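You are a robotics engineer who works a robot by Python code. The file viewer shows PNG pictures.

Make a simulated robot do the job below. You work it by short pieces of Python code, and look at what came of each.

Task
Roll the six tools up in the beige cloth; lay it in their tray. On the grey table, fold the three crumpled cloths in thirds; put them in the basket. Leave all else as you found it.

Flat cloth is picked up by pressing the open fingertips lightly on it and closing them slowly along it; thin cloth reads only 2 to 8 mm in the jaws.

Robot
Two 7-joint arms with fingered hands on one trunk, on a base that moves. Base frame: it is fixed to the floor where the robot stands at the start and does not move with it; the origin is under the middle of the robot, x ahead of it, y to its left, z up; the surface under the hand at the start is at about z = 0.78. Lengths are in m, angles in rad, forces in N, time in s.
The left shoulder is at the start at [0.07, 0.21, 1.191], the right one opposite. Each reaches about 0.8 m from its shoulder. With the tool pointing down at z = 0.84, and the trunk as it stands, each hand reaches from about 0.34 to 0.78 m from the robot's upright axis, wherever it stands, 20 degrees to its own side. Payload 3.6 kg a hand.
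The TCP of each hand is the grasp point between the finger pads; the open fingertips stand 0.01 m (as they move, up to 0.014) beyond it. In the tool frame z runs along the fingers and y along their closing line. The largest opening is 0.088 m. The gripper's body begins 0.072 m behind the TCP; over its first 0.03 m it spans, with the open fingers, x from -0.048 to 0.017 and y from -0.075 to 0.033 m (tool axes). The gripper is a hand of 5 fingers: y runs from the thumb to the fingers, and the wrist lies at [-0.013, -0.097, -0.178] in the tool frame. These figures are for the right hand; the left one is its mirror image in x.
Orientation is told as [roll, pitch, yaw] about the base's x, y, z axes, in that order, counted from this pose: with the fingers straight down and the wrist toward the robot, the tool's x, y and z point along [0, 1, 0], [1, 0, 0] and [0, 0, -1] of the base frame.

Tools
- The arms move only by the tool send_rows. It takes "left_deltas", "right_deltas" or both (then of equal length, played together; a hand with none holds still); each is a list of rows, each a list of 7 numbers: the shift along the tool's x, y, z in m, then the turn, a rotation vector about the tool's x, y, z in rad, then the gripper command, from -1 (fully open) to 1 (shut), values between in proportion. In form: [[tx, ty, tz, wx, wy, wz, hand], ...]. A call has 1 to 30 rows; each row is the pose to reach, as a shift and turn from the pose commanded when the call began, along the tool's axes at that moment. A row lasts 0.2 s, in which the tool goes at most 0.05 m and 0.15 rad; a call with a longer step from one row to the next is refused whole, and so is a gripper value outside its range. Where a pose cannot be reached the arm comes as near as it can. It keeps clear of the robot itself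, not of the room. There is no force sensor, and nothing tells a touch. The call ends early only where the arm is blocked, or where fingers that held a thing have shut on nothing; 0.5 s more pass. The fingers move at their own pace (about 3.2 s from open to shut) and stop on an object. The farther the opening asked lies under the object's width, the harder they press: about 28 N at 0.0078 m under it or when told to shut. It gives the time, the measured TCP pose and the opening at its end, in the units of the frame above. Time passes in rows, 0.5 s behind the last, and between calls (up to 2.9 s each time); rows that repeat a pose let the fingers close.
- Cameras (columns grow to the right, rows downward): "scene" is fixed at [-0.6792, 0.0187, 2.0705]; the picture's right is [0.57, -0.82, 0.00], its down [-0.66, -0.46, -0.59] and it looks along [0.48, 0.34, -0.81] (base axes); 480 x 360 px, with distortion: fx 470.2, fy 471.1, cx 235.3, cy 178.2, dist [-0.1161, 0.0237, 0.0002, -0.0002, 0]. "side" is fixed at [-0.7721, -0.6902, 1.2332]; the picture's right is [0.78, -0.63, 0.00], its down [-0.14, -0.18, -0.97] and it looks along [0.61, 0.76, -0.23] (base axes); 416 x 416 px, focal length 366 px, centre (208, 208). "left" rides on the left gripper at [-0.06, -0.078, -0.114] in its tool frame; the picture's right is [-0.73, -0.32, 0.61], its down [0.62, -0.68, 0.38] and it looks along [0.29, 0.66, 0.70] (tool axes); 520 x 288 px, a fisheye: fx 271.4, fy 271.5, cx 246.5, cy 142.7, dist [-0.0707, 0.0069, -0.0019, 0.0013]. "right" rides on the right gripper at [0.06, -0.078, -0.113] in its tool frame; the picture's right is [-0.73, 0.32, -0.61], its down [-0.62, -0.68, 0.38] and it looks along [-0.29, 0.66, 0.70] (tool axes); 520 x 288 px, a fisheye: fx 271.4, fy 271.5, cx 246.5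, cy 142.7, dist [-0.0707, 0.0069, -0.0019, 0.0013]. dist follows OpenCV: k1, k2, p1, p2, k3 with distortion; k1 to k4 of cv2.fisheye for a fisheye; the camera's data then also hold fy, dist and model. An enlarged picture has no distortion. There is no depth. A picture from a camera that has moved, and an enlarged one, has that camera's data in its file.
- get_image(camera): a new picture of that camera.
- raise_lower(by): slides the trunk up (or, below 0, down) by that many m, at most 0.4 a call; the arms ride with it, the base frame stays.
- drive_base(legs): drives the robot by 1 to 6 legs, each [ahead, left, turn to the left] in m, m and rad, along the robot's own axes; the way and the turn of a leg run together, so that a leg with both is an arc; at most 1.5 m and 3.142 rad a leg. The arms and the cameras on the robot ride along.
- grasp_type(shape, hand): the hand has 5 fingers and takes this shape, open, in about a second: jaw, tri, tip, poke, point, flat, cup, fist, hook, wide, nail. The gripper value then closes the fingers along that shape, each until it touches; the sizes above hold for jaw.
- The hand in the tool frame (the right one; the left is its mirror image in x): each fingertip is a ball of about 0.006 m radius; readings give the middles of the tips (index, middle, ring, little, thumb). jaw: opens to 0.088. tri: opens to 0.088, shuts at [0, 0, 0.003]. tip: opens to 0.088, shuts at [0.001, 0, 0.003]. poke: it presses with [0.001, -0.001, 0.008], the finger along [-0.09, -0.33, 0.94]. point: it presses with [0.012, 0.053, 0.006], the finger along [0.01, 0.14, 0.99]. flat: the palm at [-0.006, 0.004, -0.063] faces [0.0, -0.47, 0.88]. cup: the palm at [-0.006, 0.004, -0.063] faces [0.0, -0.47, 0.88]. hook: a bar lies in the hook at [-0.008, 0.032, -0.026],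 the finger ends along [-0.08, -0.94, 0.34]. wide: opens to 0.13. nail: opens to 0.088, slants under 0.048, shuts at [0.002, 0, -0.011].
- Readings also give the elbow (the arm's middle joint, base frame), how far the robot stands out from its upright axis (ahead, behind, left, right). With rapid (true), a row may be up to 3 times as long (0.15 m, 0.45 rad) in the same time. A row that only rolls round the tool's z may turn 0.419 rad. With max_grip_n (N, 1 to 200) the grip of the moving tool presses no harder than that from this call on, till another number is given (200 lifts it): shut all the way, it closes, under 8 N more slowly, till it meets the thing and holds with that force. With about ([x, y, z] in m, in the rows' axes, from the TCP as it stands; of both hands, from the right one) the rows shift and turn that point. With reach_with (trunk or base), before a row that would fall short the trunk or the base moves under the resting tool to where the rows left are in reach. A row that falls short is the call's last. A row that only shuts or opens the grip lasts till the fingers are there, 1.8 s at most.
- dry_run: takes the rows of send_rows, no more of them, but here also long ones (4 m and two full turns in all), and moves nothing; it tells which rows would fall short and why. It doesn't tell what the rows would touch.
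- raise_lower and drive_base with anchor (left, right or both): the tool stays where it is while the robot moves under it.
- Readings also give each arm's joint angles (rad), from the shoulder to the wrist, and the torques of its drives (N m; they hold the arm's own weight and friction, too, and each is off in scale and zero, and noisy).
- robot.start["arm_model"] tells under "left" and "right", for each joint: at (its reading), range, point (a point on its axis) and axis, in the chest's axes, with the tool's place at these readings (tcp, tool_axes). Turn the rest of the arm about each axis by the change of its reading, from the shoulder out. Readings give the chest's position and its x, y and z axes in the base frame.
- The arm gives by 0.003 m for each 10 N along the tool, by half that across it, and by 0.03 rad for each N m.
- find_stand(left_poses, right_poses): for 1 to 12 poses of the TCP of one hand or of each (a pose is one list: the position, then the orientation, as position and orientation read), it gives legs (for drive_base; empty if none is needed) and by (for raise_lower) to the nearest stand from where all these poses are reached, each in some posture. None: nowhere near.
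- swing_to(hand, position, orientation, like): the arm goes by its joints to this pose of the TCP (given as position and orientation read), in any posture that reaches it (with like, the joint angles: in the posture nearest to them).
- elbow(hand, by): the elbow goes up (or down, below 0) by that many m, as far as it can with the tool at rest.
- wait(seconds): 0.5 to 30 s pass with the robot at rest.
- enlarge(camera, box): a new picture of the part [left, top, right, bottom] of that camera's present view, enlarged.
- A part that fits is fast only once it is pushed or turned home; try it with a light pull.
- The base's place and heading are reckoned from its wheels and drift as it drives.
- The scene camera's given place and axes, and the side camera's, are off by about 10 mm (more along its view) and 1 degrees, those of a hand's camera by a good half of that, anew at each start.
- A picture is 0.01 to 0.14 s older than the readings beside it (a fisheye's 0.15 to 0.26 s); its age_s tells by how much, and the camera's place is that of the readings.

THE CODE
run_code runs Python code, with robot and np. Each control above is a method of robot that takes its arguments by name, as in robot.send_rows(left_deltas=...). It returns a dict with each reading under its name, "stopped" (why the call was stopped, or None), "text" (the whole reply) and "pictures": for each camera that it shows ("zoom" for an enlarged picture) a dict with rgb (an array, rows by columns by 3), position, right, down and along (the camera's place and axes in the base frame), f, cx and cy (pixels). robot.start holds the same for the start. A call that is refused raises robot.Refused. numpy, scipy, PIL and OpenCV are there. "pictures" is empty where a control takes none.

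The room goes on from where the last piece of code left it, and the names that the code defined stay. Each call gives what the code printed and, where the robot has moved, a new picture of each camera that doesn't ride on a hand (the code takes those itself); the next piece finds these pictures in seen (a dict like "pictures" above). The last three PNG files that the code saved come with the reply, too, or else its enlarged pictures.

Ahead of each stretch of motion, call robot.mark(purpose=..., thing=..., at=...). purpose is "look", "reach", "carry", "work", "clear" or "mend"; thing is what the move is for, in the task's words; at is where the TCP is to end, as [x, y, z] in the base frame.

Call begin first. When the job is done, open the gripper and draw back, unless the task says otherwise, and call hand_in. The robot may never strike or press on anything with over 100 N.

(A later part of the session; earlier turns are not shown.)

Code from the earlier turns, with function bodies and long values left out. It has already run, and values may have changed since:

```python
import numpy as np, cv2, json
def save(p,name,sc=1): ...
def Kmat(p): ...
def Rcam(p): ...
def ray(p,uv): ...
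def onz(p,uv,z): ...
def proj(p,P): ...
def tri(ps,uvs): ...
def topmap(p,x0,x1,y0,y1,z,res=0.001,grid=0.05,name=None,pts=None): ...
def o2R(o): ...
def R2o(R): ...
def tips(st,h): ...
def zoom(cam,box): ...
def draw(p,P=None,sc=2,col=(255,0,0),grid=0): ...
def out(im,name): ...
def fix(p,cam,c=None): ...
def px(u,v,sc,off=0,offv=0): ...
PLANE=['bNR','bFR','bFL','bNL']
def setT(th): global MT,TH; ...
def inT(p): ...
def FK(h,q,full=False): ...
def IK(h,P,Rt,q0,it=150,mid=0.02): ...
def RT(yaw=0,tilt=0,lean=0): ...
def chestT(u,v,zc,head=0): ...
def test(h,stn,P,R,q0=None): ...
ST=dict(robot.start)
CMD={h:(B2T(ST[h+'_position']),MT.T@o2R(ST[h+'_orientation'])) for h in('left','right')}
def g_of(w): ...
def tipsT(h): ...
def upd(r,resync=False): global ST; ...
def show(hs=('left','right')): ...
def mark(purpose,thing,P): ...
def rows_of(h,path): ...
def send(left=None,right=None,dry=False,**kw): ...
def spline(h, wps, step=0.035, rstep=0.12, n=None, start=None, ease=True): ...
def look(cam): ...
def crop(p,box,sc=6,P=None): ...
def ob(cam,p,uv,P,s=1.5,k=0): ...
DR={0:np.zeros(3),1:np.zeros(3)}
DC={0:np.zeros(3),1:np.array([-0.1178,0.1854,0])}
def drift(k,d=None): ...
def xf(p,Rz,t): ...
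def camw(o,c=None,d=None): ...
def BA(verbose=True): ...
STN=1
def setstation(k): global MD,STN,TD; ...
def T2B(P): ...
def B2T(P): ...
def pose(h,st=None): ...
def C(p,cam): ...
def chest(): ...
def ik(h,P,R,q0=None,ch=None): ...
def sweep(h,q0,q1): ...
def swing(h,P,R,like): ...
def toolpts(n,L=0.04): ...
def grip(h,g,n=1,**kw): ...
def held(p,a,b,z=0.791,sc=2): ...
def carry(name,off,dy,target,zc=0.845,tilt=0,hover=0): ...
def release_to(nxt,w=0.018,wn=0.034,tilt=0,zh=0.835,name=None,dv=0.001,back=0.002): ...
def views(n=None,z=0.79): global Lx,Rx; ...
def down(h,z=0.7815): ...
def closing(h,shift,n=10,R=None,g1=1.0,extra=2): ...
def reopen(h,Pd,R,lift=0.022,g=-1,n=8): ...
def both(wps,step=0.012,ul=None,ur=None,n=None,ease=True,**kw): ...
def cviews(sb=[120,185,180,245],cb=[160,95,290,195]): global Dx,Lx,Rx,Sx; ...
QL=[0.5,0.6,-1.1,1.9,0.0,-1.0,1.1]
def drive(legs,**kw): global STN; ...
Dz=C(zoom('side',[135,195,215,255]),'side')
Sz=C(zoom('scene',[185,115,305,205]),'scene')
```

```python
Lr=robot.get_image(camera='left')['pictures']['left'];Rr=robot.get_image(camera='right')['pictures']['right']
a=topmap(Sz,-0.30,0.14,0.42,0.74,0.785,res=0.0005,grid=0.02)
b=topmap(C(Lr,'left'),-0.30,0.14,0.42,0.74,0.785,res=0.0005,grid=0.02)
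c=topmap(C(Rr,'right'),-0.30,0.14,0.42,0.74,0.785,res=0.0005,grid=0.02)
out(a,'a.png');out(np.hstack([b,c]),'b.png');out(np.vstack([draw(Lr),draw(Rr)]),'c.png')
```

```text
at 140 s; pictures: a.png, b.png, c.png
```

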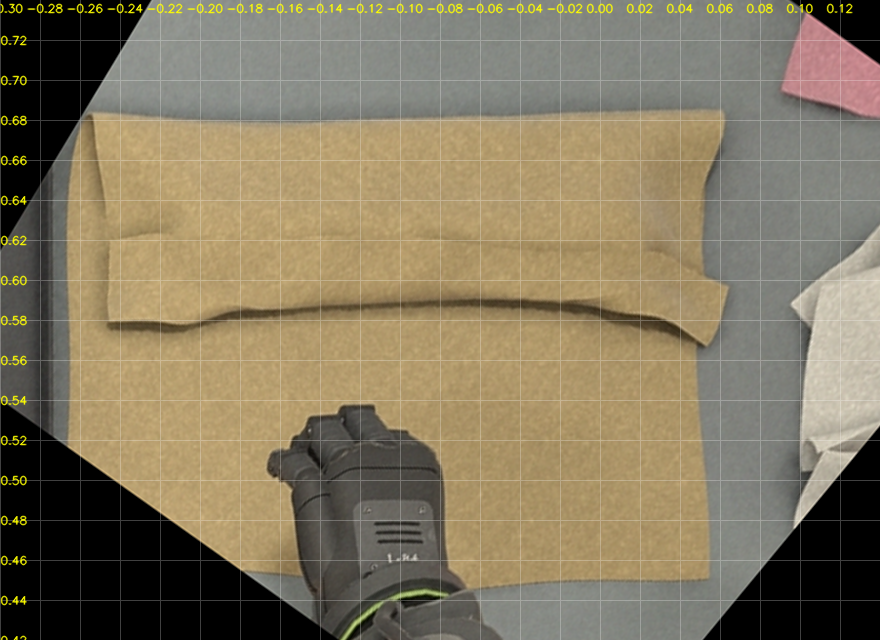

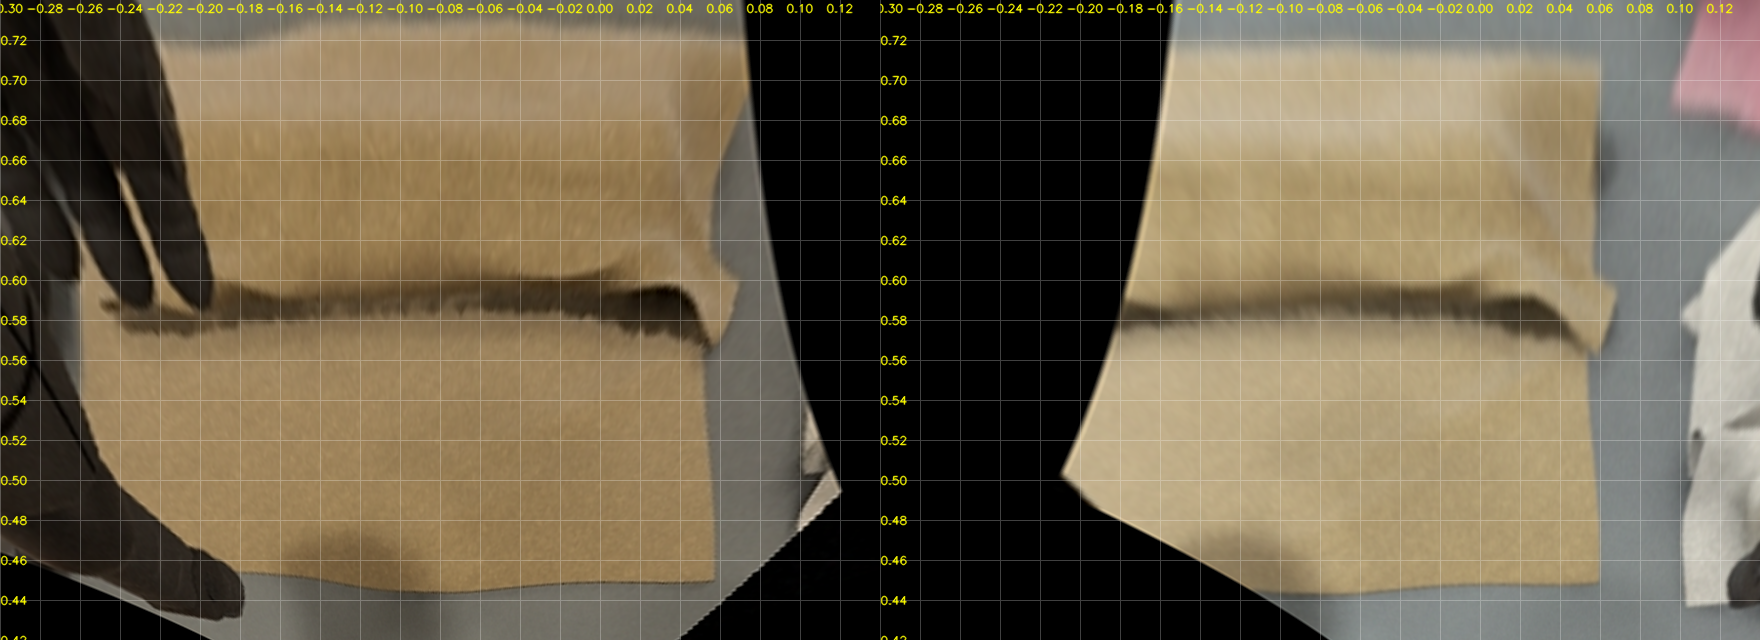

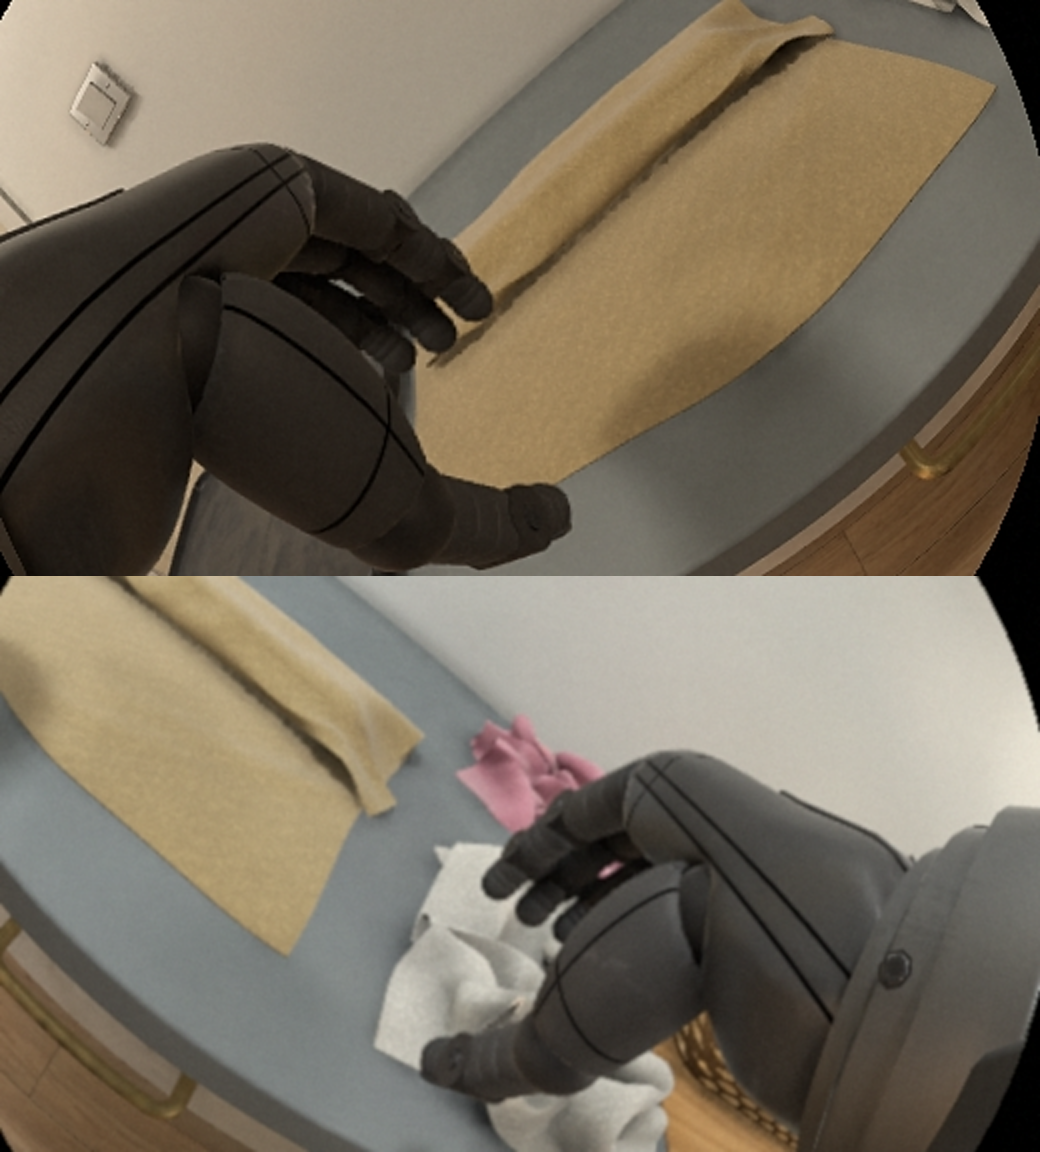

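```python
Szr=zoom('scene',[185,115,305,205]);Dzr=zoom('side',[135,195,215,255])
ob('scene',Szr,px(1634,452,2,716),'bNR2');ob('left',Lr,px(995,87,2),'bNR2',0.7,STN);ob('right',Rr,px(289,955,2,0,576),'bNR2',0.7,STN);PLANE.append('bNR2')
ob('right',Rr,px(456,775,2,0,576),'pink1',0.8,STN);ob('right',Rr,px(374,1046,2,0,576),'g1',0.8,STN)
ob('scene',Szr,px(1464,277,2,716),'hem');ob('left',Lr,px(834,33,2),'hem',0.8,STN);ob('right',Rr,px(368,817,2,0,576),'hem',0.8,STN)
T=tips(ST,'left');ob('side',Dzr,px(399,411,1.72),T[4],2,STN);ob('side',Dzr,px(343,331,1.72),T[1],2,STN)
LM=BA();setstation(STN)
UL,UR=-0.1915,-0.0075
pl=spline('left',[([-0.185,0.55,0.86],RT(0,5),g_of(0.05)),([UL,0.610,0.835],RT(0,-6),g_of(0.05))],step=0.03)
pr=spline('right',[([0.01,0.55,0.86],RT(0,5),g_of(0.05)),([UR,0.607,0.835],RT(0,-6),g_of(0.05))],n=len(pl))
print(send(pl,pr,dry=True)[:200])
send(pl,pr);show()
Rx=look('right');Lx=look('left')
PIN=np.array([[-0.2066,0.615,0.807],[-0.1,0.613,0.807],[0.008,0.611,0.807]])
out(np.vstack([draw(Lx,np.vstack([down('left',0.80),PIN])),draw(Rx,np.vstack([down('right',0.80),PIN]))]),'a.png')
out(draw(C(zoom('side',[135,195,215,255]),'side'),PIN,2),'b.png')
```

```text
cost 22.189723649495015 z 0.7808231585219886 +- 0.0013226531288478064 drift {0: array([0., 0., 0.]), 1: array([ 0.00467808, -0.00229236, -0.02063725]), 2: array([-0.00066483, -0.00352224, -0.01645363])}
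scene [ 0.0035 -0.0028  0.0137 -0.0138 -0.0199  0.0063]
side [-0.001  -0.0059  0.0113  0.0032 -0.0059  0.008 ]
left [0.0023 0.0017 0.0178 0.0057 0.0002 0.0093]
right [-0.     -0.0023 -0.0049 -0.0011  0.0073  0.0116]
{'bFL': [-0.2569, 0.8325, 0.781], 'bFR': [0.0658, 0.8331, 0.7808], 'bNL': [-0.263, 0.4548, 0.7807], 'bNR': [0.0575, 0.4492, 0.7809], 'bNR2': [0.0561, 0.4531, 0.7808], 'bluR': [-0.3133, 0.5105, 0.7912], 'g1': [0.1016, 0.441, 0.7798], 'g2': [0.0967, 0.5902, 0.7811], 'grL': [-0.6507, 0.6897, 0.793], 'grR': [-0.5003, 0.6935, 0.7915], 'hem': [0.0548, 0.5693, 0.7813], 'pink1': [0.0935, 0.6993, 0.7799], 'pink2': [0.1048, 0.8828, 0.7792], 'puL': [-0.6527, 0.5875, 0.7905], 'puR': [-0.4876, 0.5883, 0.7901], 'redR': [-0.3089, 0.5939, 0.7914], 't1': [0.5553, 0.4942, 0.7753], 't2': [0.5466, 0.4101, 0.8053], 't3': [0.5462, 0.2984, 0.7806], 't4': [0.3675, 0.3145, 0.7801], 'tNL': [-0.7034, 0.3932, 0.7807], 'y1': [-0.5974, 0.4871, 0.7904], 'y2': [-0.4336, 0.4737, 0.7925]}
every row is in reach
left fingertips at the last pose, as now bent (base frame): [[0.034, 0.67, 0.828], [0.02, 0.675, 0.828], [0.008, 0.681, 0.831], [-0.003, 0.688, 0.841], [0.009, 0.614, 0.836]]
rig
left [-0.1915  0.6099  0.8349] err mm [-0.  -0.1 -0.1] deg [-0.1 -0.3 -0.1] w 0.0488 q [0.562, -0.108, -0.222, 1.36, -0.093, -1.401, 0.23] tq [9.51, -0.91, -0.15, 5.12, -0.04, 0.43, -0.09] elb [-0.27  0.25  0.95]
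right [-0.008   0.6078  0.8354] err mm [-0.5  0.8  0.4] deg [ 0.1  0.2 -0.1] w 0.0496 q [0.887, 0.393, -1.035, 1.4, 0.511, -1.283, 0.859] tq [10.33, 0.41, 2.75, 5.29, -0.42, 0.24, 0.02] elb [0.2  0.31 1.02]
t 142.2 chest [-0.099  0.004  1.191] stopped None
at 142 s; pictures: scene, side, a.png, b.png
```

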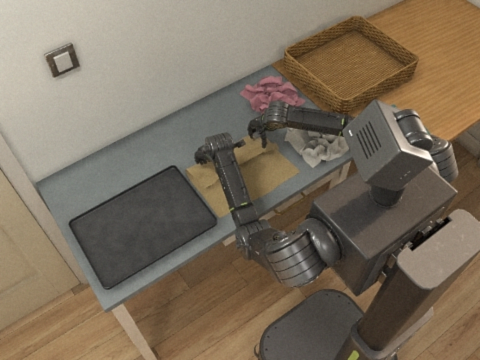

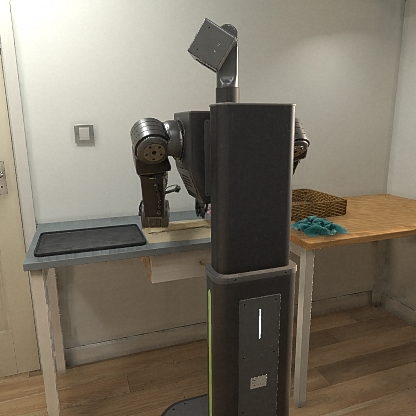

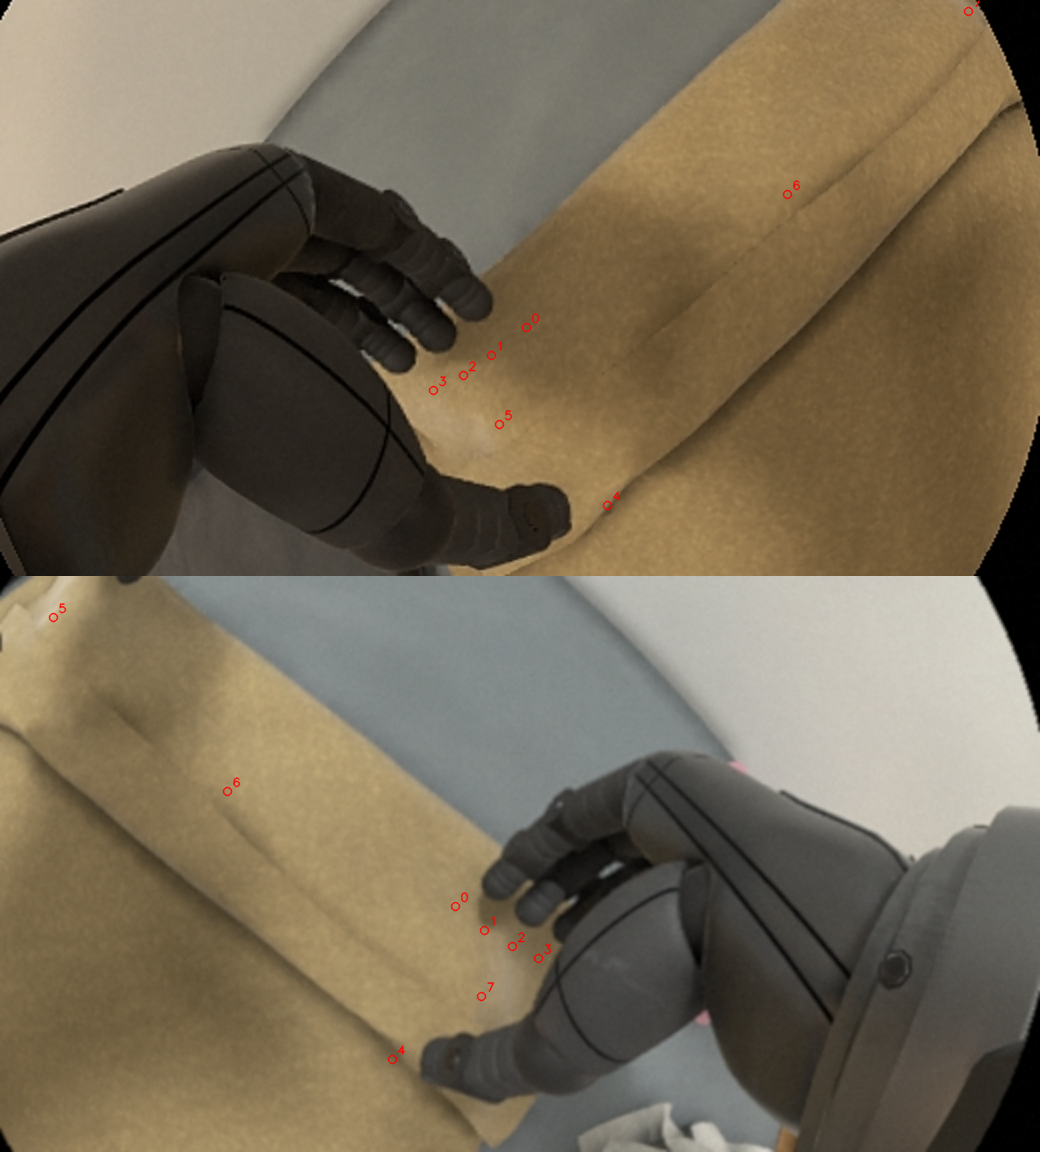

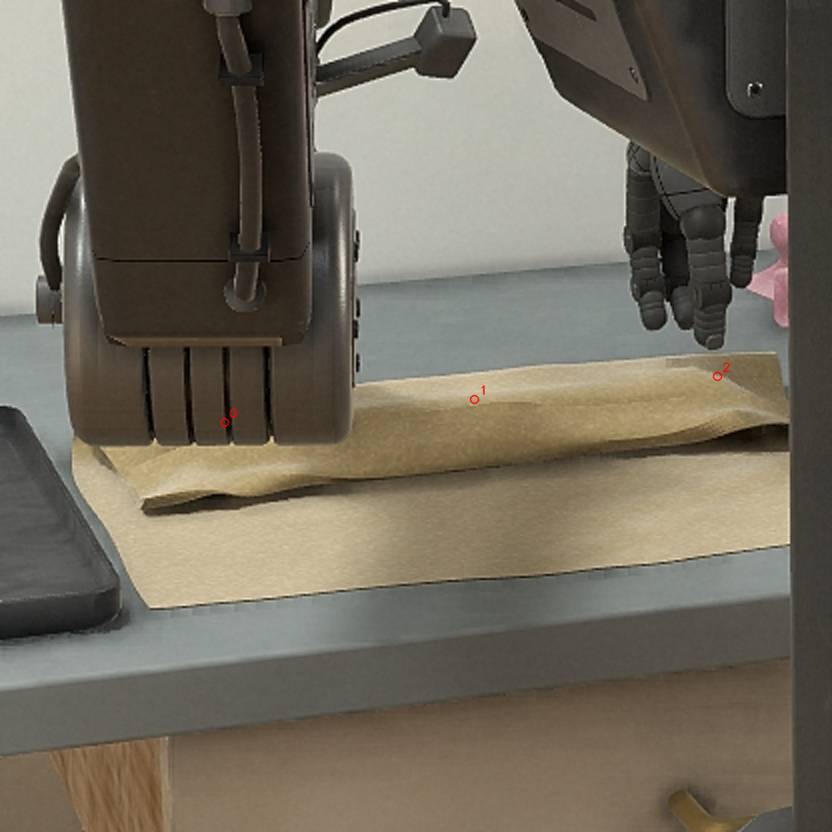

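```python
pl=spline('left',[([UL,0.609,0.7975],RT(0,-6))],step=0.008);pr=spline('right',[([UR,0.607,0.7975],RT(0,-6))],n=len(pl))
print(send(pl,pr,dry=True)[:100])
send(pl,pr);show();print(tipsT('left').round(4),tipsT('right').round(4))
cviews(sb=[135,195,215,255],cb=[185,115,305,205])
```

```text
every row is in reach
left fingertips at the last pose, as now bent (base frame): [[0.034, 0.669, 0.
left [-0.1919  0.6095  0.7973] err mm [-0.4  0.5 -0.2] deg [-0.  -0.3 -0.1] w 0.0488 q [0.592, 0.059, -0.468, 1.278, 0.089, -1.29, 0.433] tq [9.34, -0.69, 0.74, 5.17, -0.13, 0.33, -0.06] elb [-0.32  0.26  0.95]
right [-0.0079  0.6072  0.7973] err mm [-0.4  0.2 -0.2] deg [ 0.1  0.2 -0.1] w 0.0496 q [0.845, 0.368, -1.058, 1.318, 0.473, -1.19, 0.862] tq [10.56, 0.16, 2.54, 5.35, -0.33, 0.16, -0.02] elb [0.19 0.3  1.01]
t 144.8 chest [-0.1    0.004  1.19 ] stopped None
[[-0.1869  0.6403  0.7914]
 [-0.2023  0.6396  0.7907]
 [-0.2148  0.6407  0.7939]
 [-0.2282  0.6436  0.804 ]
 [-0.192   0.5771  0.7988]] [[-0.0129  0.6379  0.7908]
 [ 0.0014  0.6361  0.7901]
 [ 0.0151  0.6383  0.7947]
 [ 0.0276  0.6412  0.8037]
 [-0.0081  0.5745  0.7975]]
at 145 s; pictures: scene, side, a.png, b.png
```

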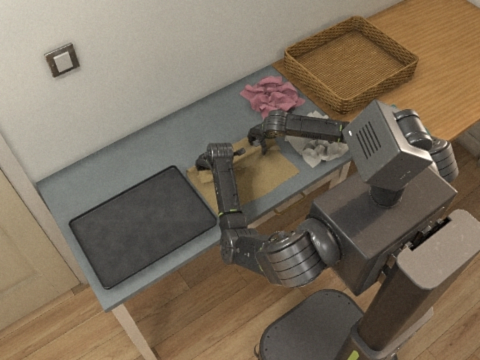

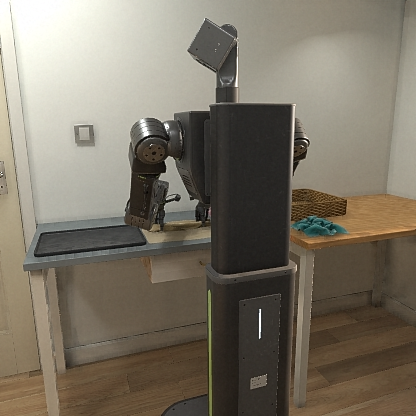

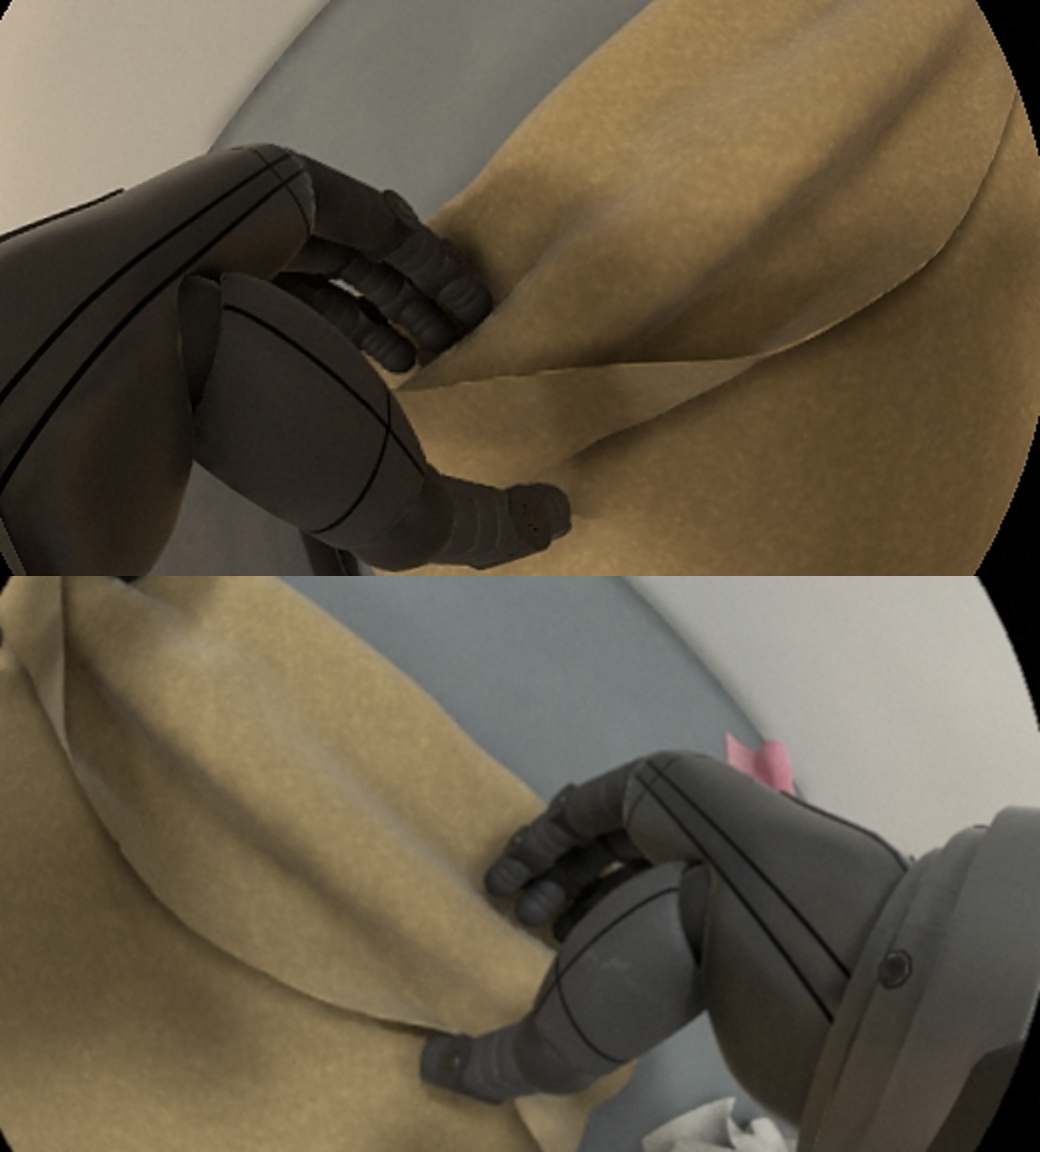

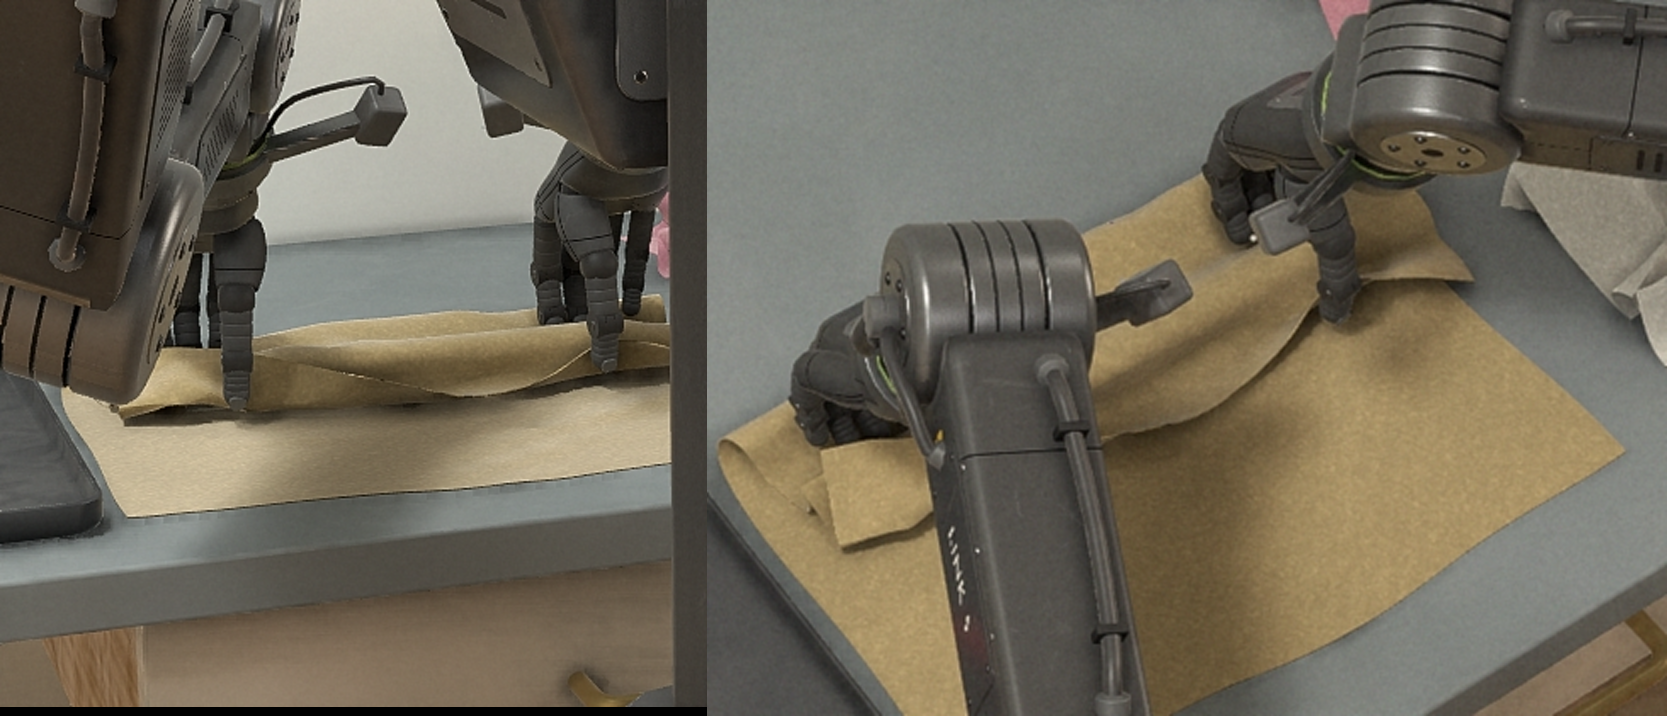

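```python
mark('work','tuck the edge of the beige cloth under the tools',[UL,0.608,0.806])
send(closing('left',[0,0.002,0],n=6,extra=1),closing('right',[0,0.002,0],n=6,extra=1),max_grip_n=10);show();print(tipsT('left').round(4),tipsT('right').round(4))
cviews(sb=[135,195,215,255],cb=[185,115,305,205])
```

```text
left [-0.191   0.6112  0.7977] err mm [0.5 0.2 0.2] deg [-0.  -0.2 -0.1] w 0.0244 q [0.665, 0.162, -0.653, 1.267, 0.22, -1.267, 0.569] tq [10.35, 0.48, 1.36, 4.35, -0.09, 0.42, -0.05] elb [-0.34  0.27  0.96]
right [-0.008   0.6094  0.798 ] err mm [-0.5  0.4  0.5] deg [ 0.1  0.2 -0.1] w 0.0255 q [0.848, 0.365, -1.056, 1.307, 0.476, -1.187, 0.855] tq [10.26, -0.22, 2.43, 5.12, -0.4, 0.22, 0.02] elb [0.19 0.3  1.01]
t 148.4 chest [-0.1    0.004  1.19 ] stopped None
[[-0.1857  0.6292  0.7923]
 [-0.2013  0.6296  0.7921]
 [-0.215   0.6262  0.7959]
 [-0.2261  0.6273  0.8058]
 [-0.19    0.5931  0.7972]] [[-0.0129  0.6282  0.7933]
 [ 0.0015  0.6277  0.7928]
 [ 0.0159  0.6237  0.7957]
 [ 0.0279  0.6249  0.8062]
 [-0.0077  0.5918  0.7975]]
at 149 s; pictures: scene, side, a.png, b.png
```

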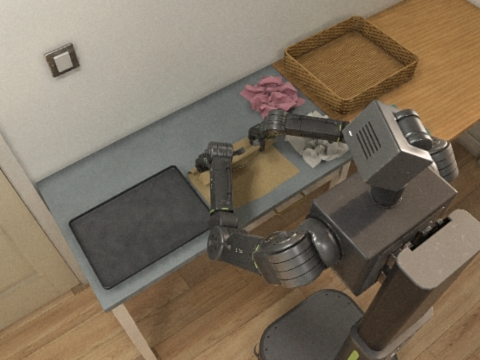

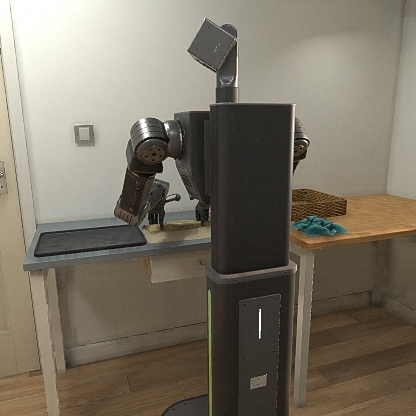

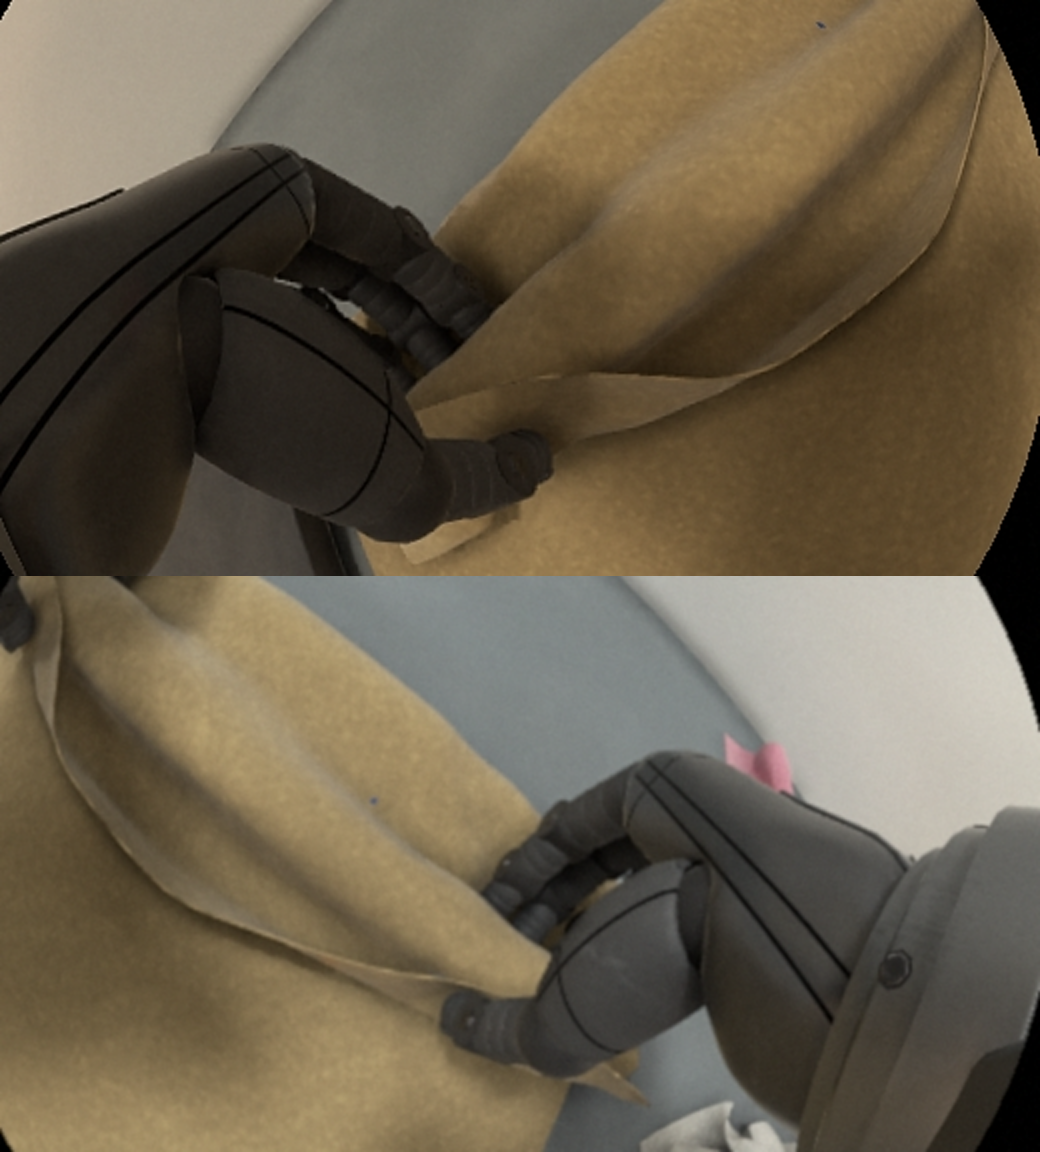

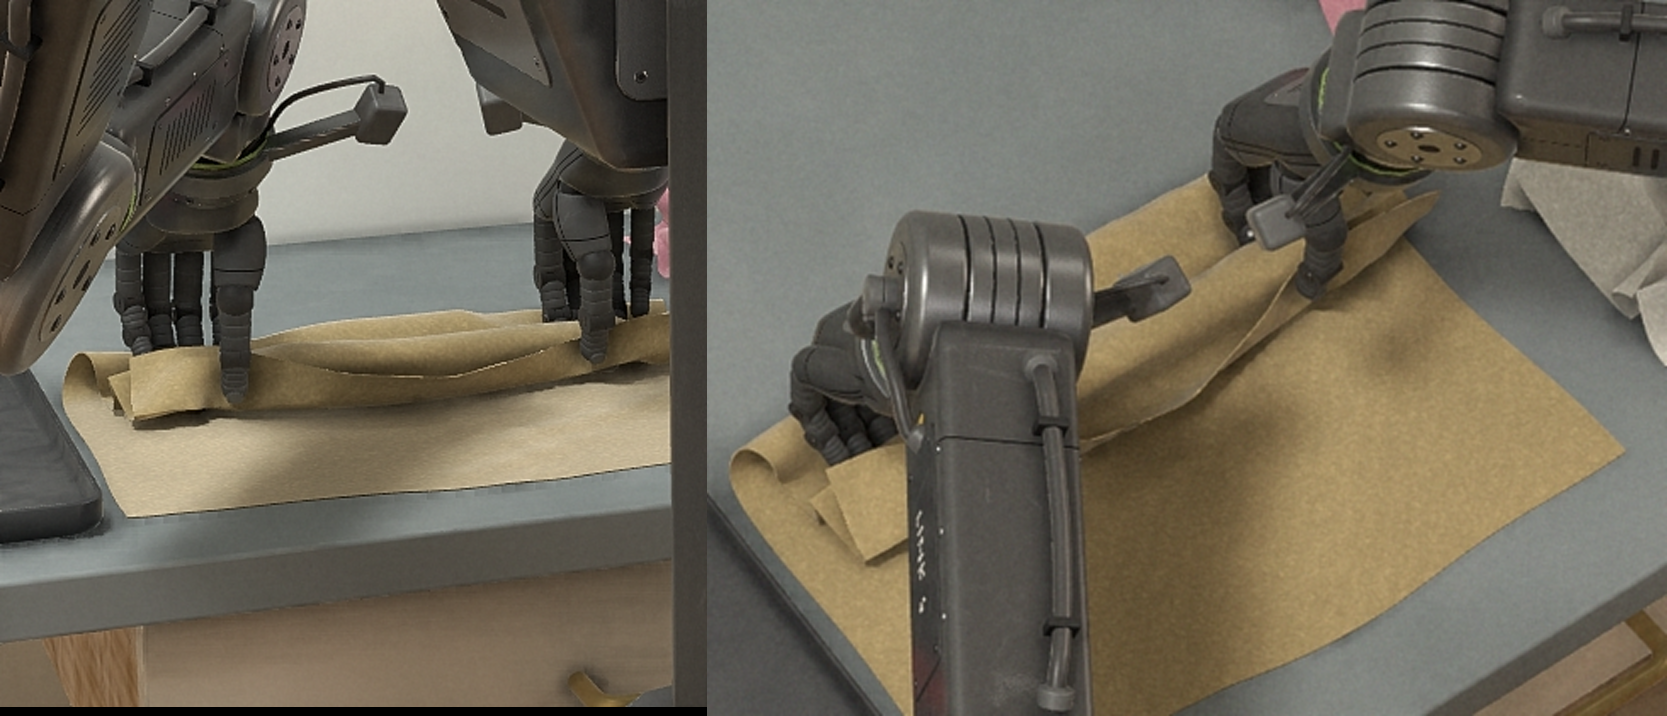

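```python
print('blue speck',tri([Lx,Rx],[px(820,24,2),px(374,801,2,0,576)]))
def turnpath(h,C0,C1v,t0,t1,n=10,zlift=0.003,rad=0.019):
    P,R=CMD[h];o=R.T@(np.array([P[0],C0[0],C0[1]])-P);p=[]
    for i in range(1,n+1):
        f=i/n;t=t0+(t1-t0)*f;Rn=RT(0,t)
        cz=max(C0[1]+zlift*min(1,3*f),0.7905+rad*np.sin(np.radians(t)))
        p.append((np.array([P[0],C0[0]+C1v*f,cz])-Rn@o,Rn,1.0))
    return p
pl=turnpath('left',(0.6108,0.7945),-0.005,-6,47);pr=turnpath('right',(0.6093,0.7945),-0.005,-6,47)
print(send(pl,pr,dry=True)[:300],pl[-1][0])
```

```text
blue speck (array([-0.06131489,  0.63015328,  0.79579371]), [0.0006, 0.0006])
every row is in reach
left fingertips at the last pose, as now bent (base frame): [[0.027, 0.65, 0.817], [0.013, 0.656, 0.818], [-0.001, 0.656, 0.817], [-0.015, 0.652, 0.823], [0.015, 0.627, 0.791]]
right fingertips at the last pose, as now bent (base frame): [[0.191, 0.593, 0.818], [0.205, 0.588, 0 [-0.1915      0.60352446  0.80636089]
at 149 s; pictures: scene, side
```

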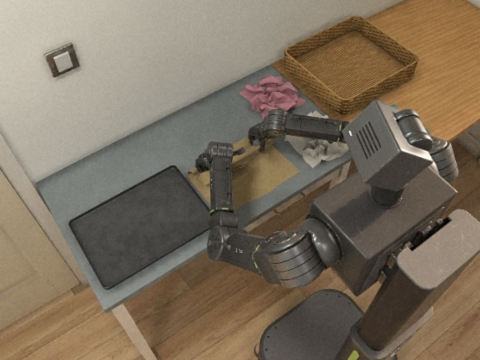

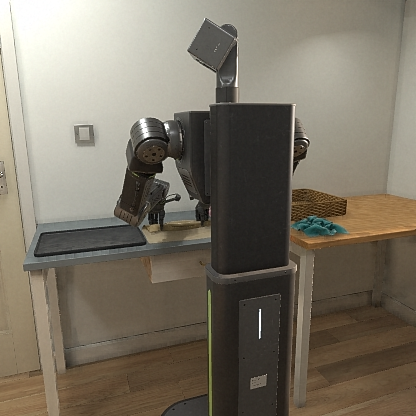

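```python
send(pl,pr);show();print(tipsT('left').round(4),tipsT('right').round(4))
cviews(sb=[135,195,215,255],cb=[185,115,305,205])
```

```text
left [-0.1907  0.6038  0.8058] err mm [ 0.8  0.3 -0.6] deg [-0.1 -0.   0.2] w 0.0241 q [0.232, 0.204, -0.648, 1.454, -1.155, -0.592, 1.503] tq [6.4, 0.41, 0.83, 5.46, -0.34, 0.06, -0.1] elb [-0.36  0.16  0.9 ]
right [-0.0079  0.6022  0.8062] err mm [-0.4  0.5  0.2] deg [-0.   0.  -0.1] w 0.017 q [0.463, 0.431, -1.077, 1.48, -0.977, -0.892, 1.737] tq [7.23, 0.07, 1.75, 6.19, -0.66, -0.19, 0.0] elb [0.21 0.21 0.94]
t 151.2 chest [-0.1    0.003  1.19 ] stopped None
[[-0.1854  0.619   0.8169]
 [-0.201   0.6193  0.8171]
 [-0.2147  0.6141  0.8168]
 [-0.2258  0.6068  0.8236]
 [-0.1896  0.5933  0.7911]] [[-0.0112  0.6106  0.8127]
 [ 0.0009  0.6125  0.8137]
 [ 0.015   0.6121  0.8155]
 [ 0.0278  0.6043  0.823 ]
 [-0.0088  0.5996  0.8049]]
at 152 s; pictures: scene, side, a.png, b.png
```

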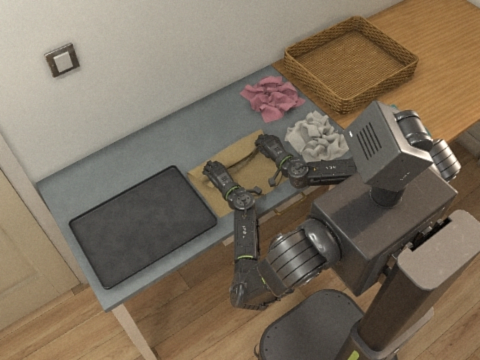

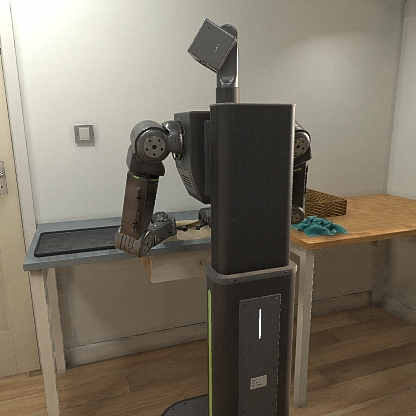

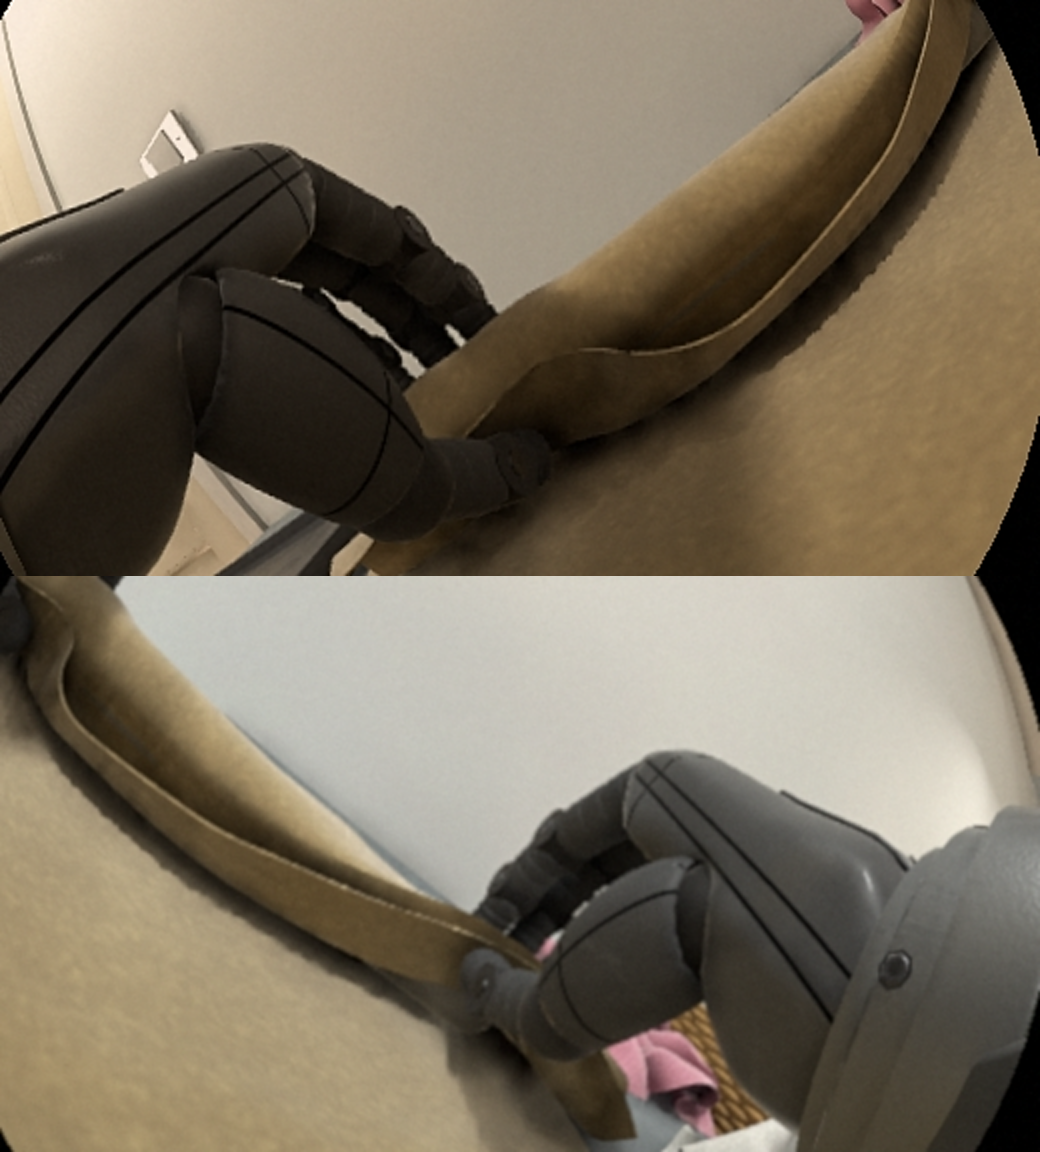

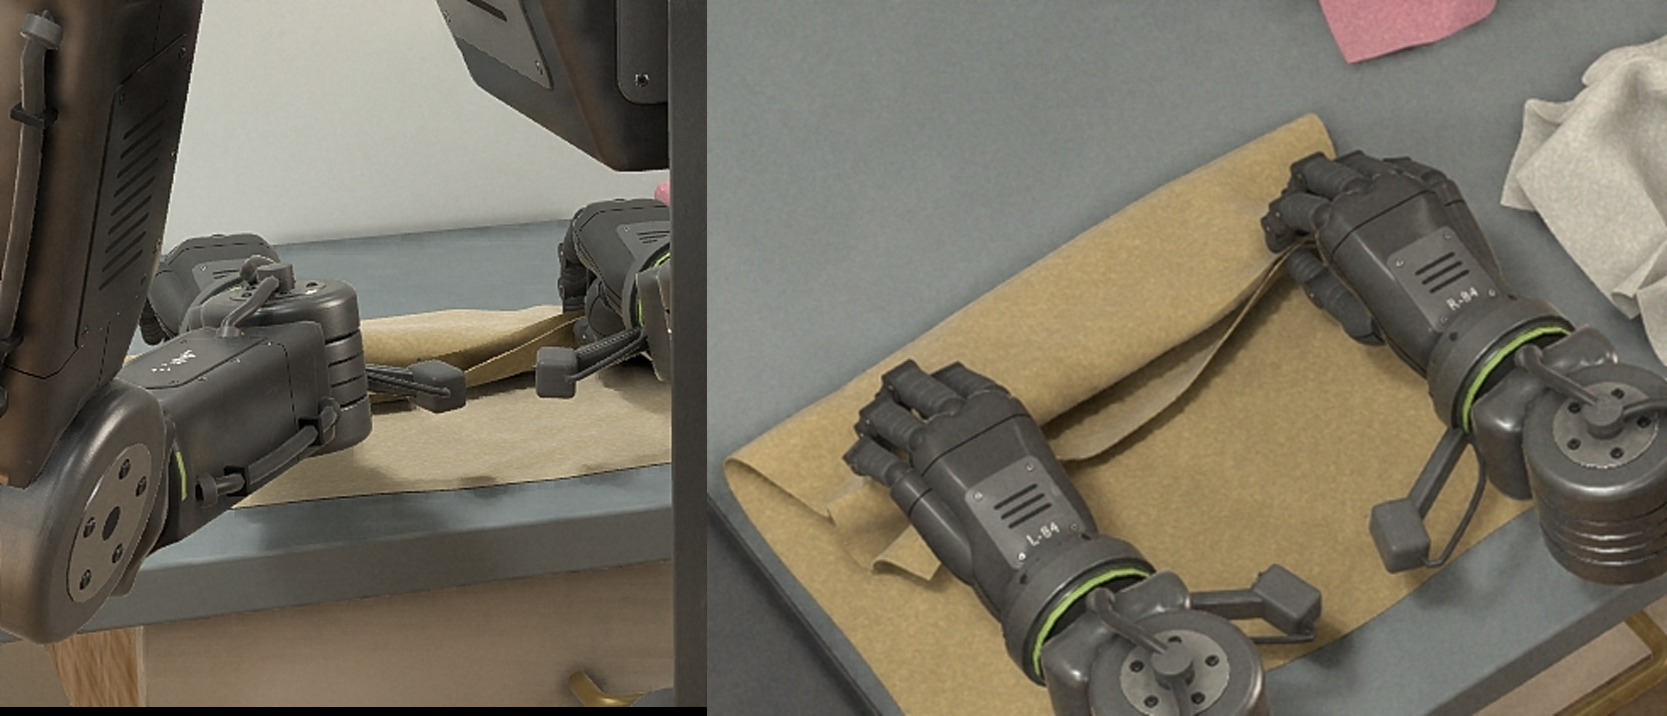

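```python
Rz_=C(zoom('right',[130,130,330,288]),'right');Lz_=C(zoom('left',[330,0,510,170]),'left')
G=[[0.008,v,0.7815] for v in(0.59,0.61,0.63)]+[[0.008,v,0.794] for v in(0.59,0.61,0.63)]
def bright(im,g=0.7): return (255*(im/255.)**g).astype(np.uint8)
out(bright(draw(Rz_,G,2)),'a.png');out(bright(draw(Lz_,G,2)),'b.png')
```

```text
at 152 s; pictures: a.png, b.png
```

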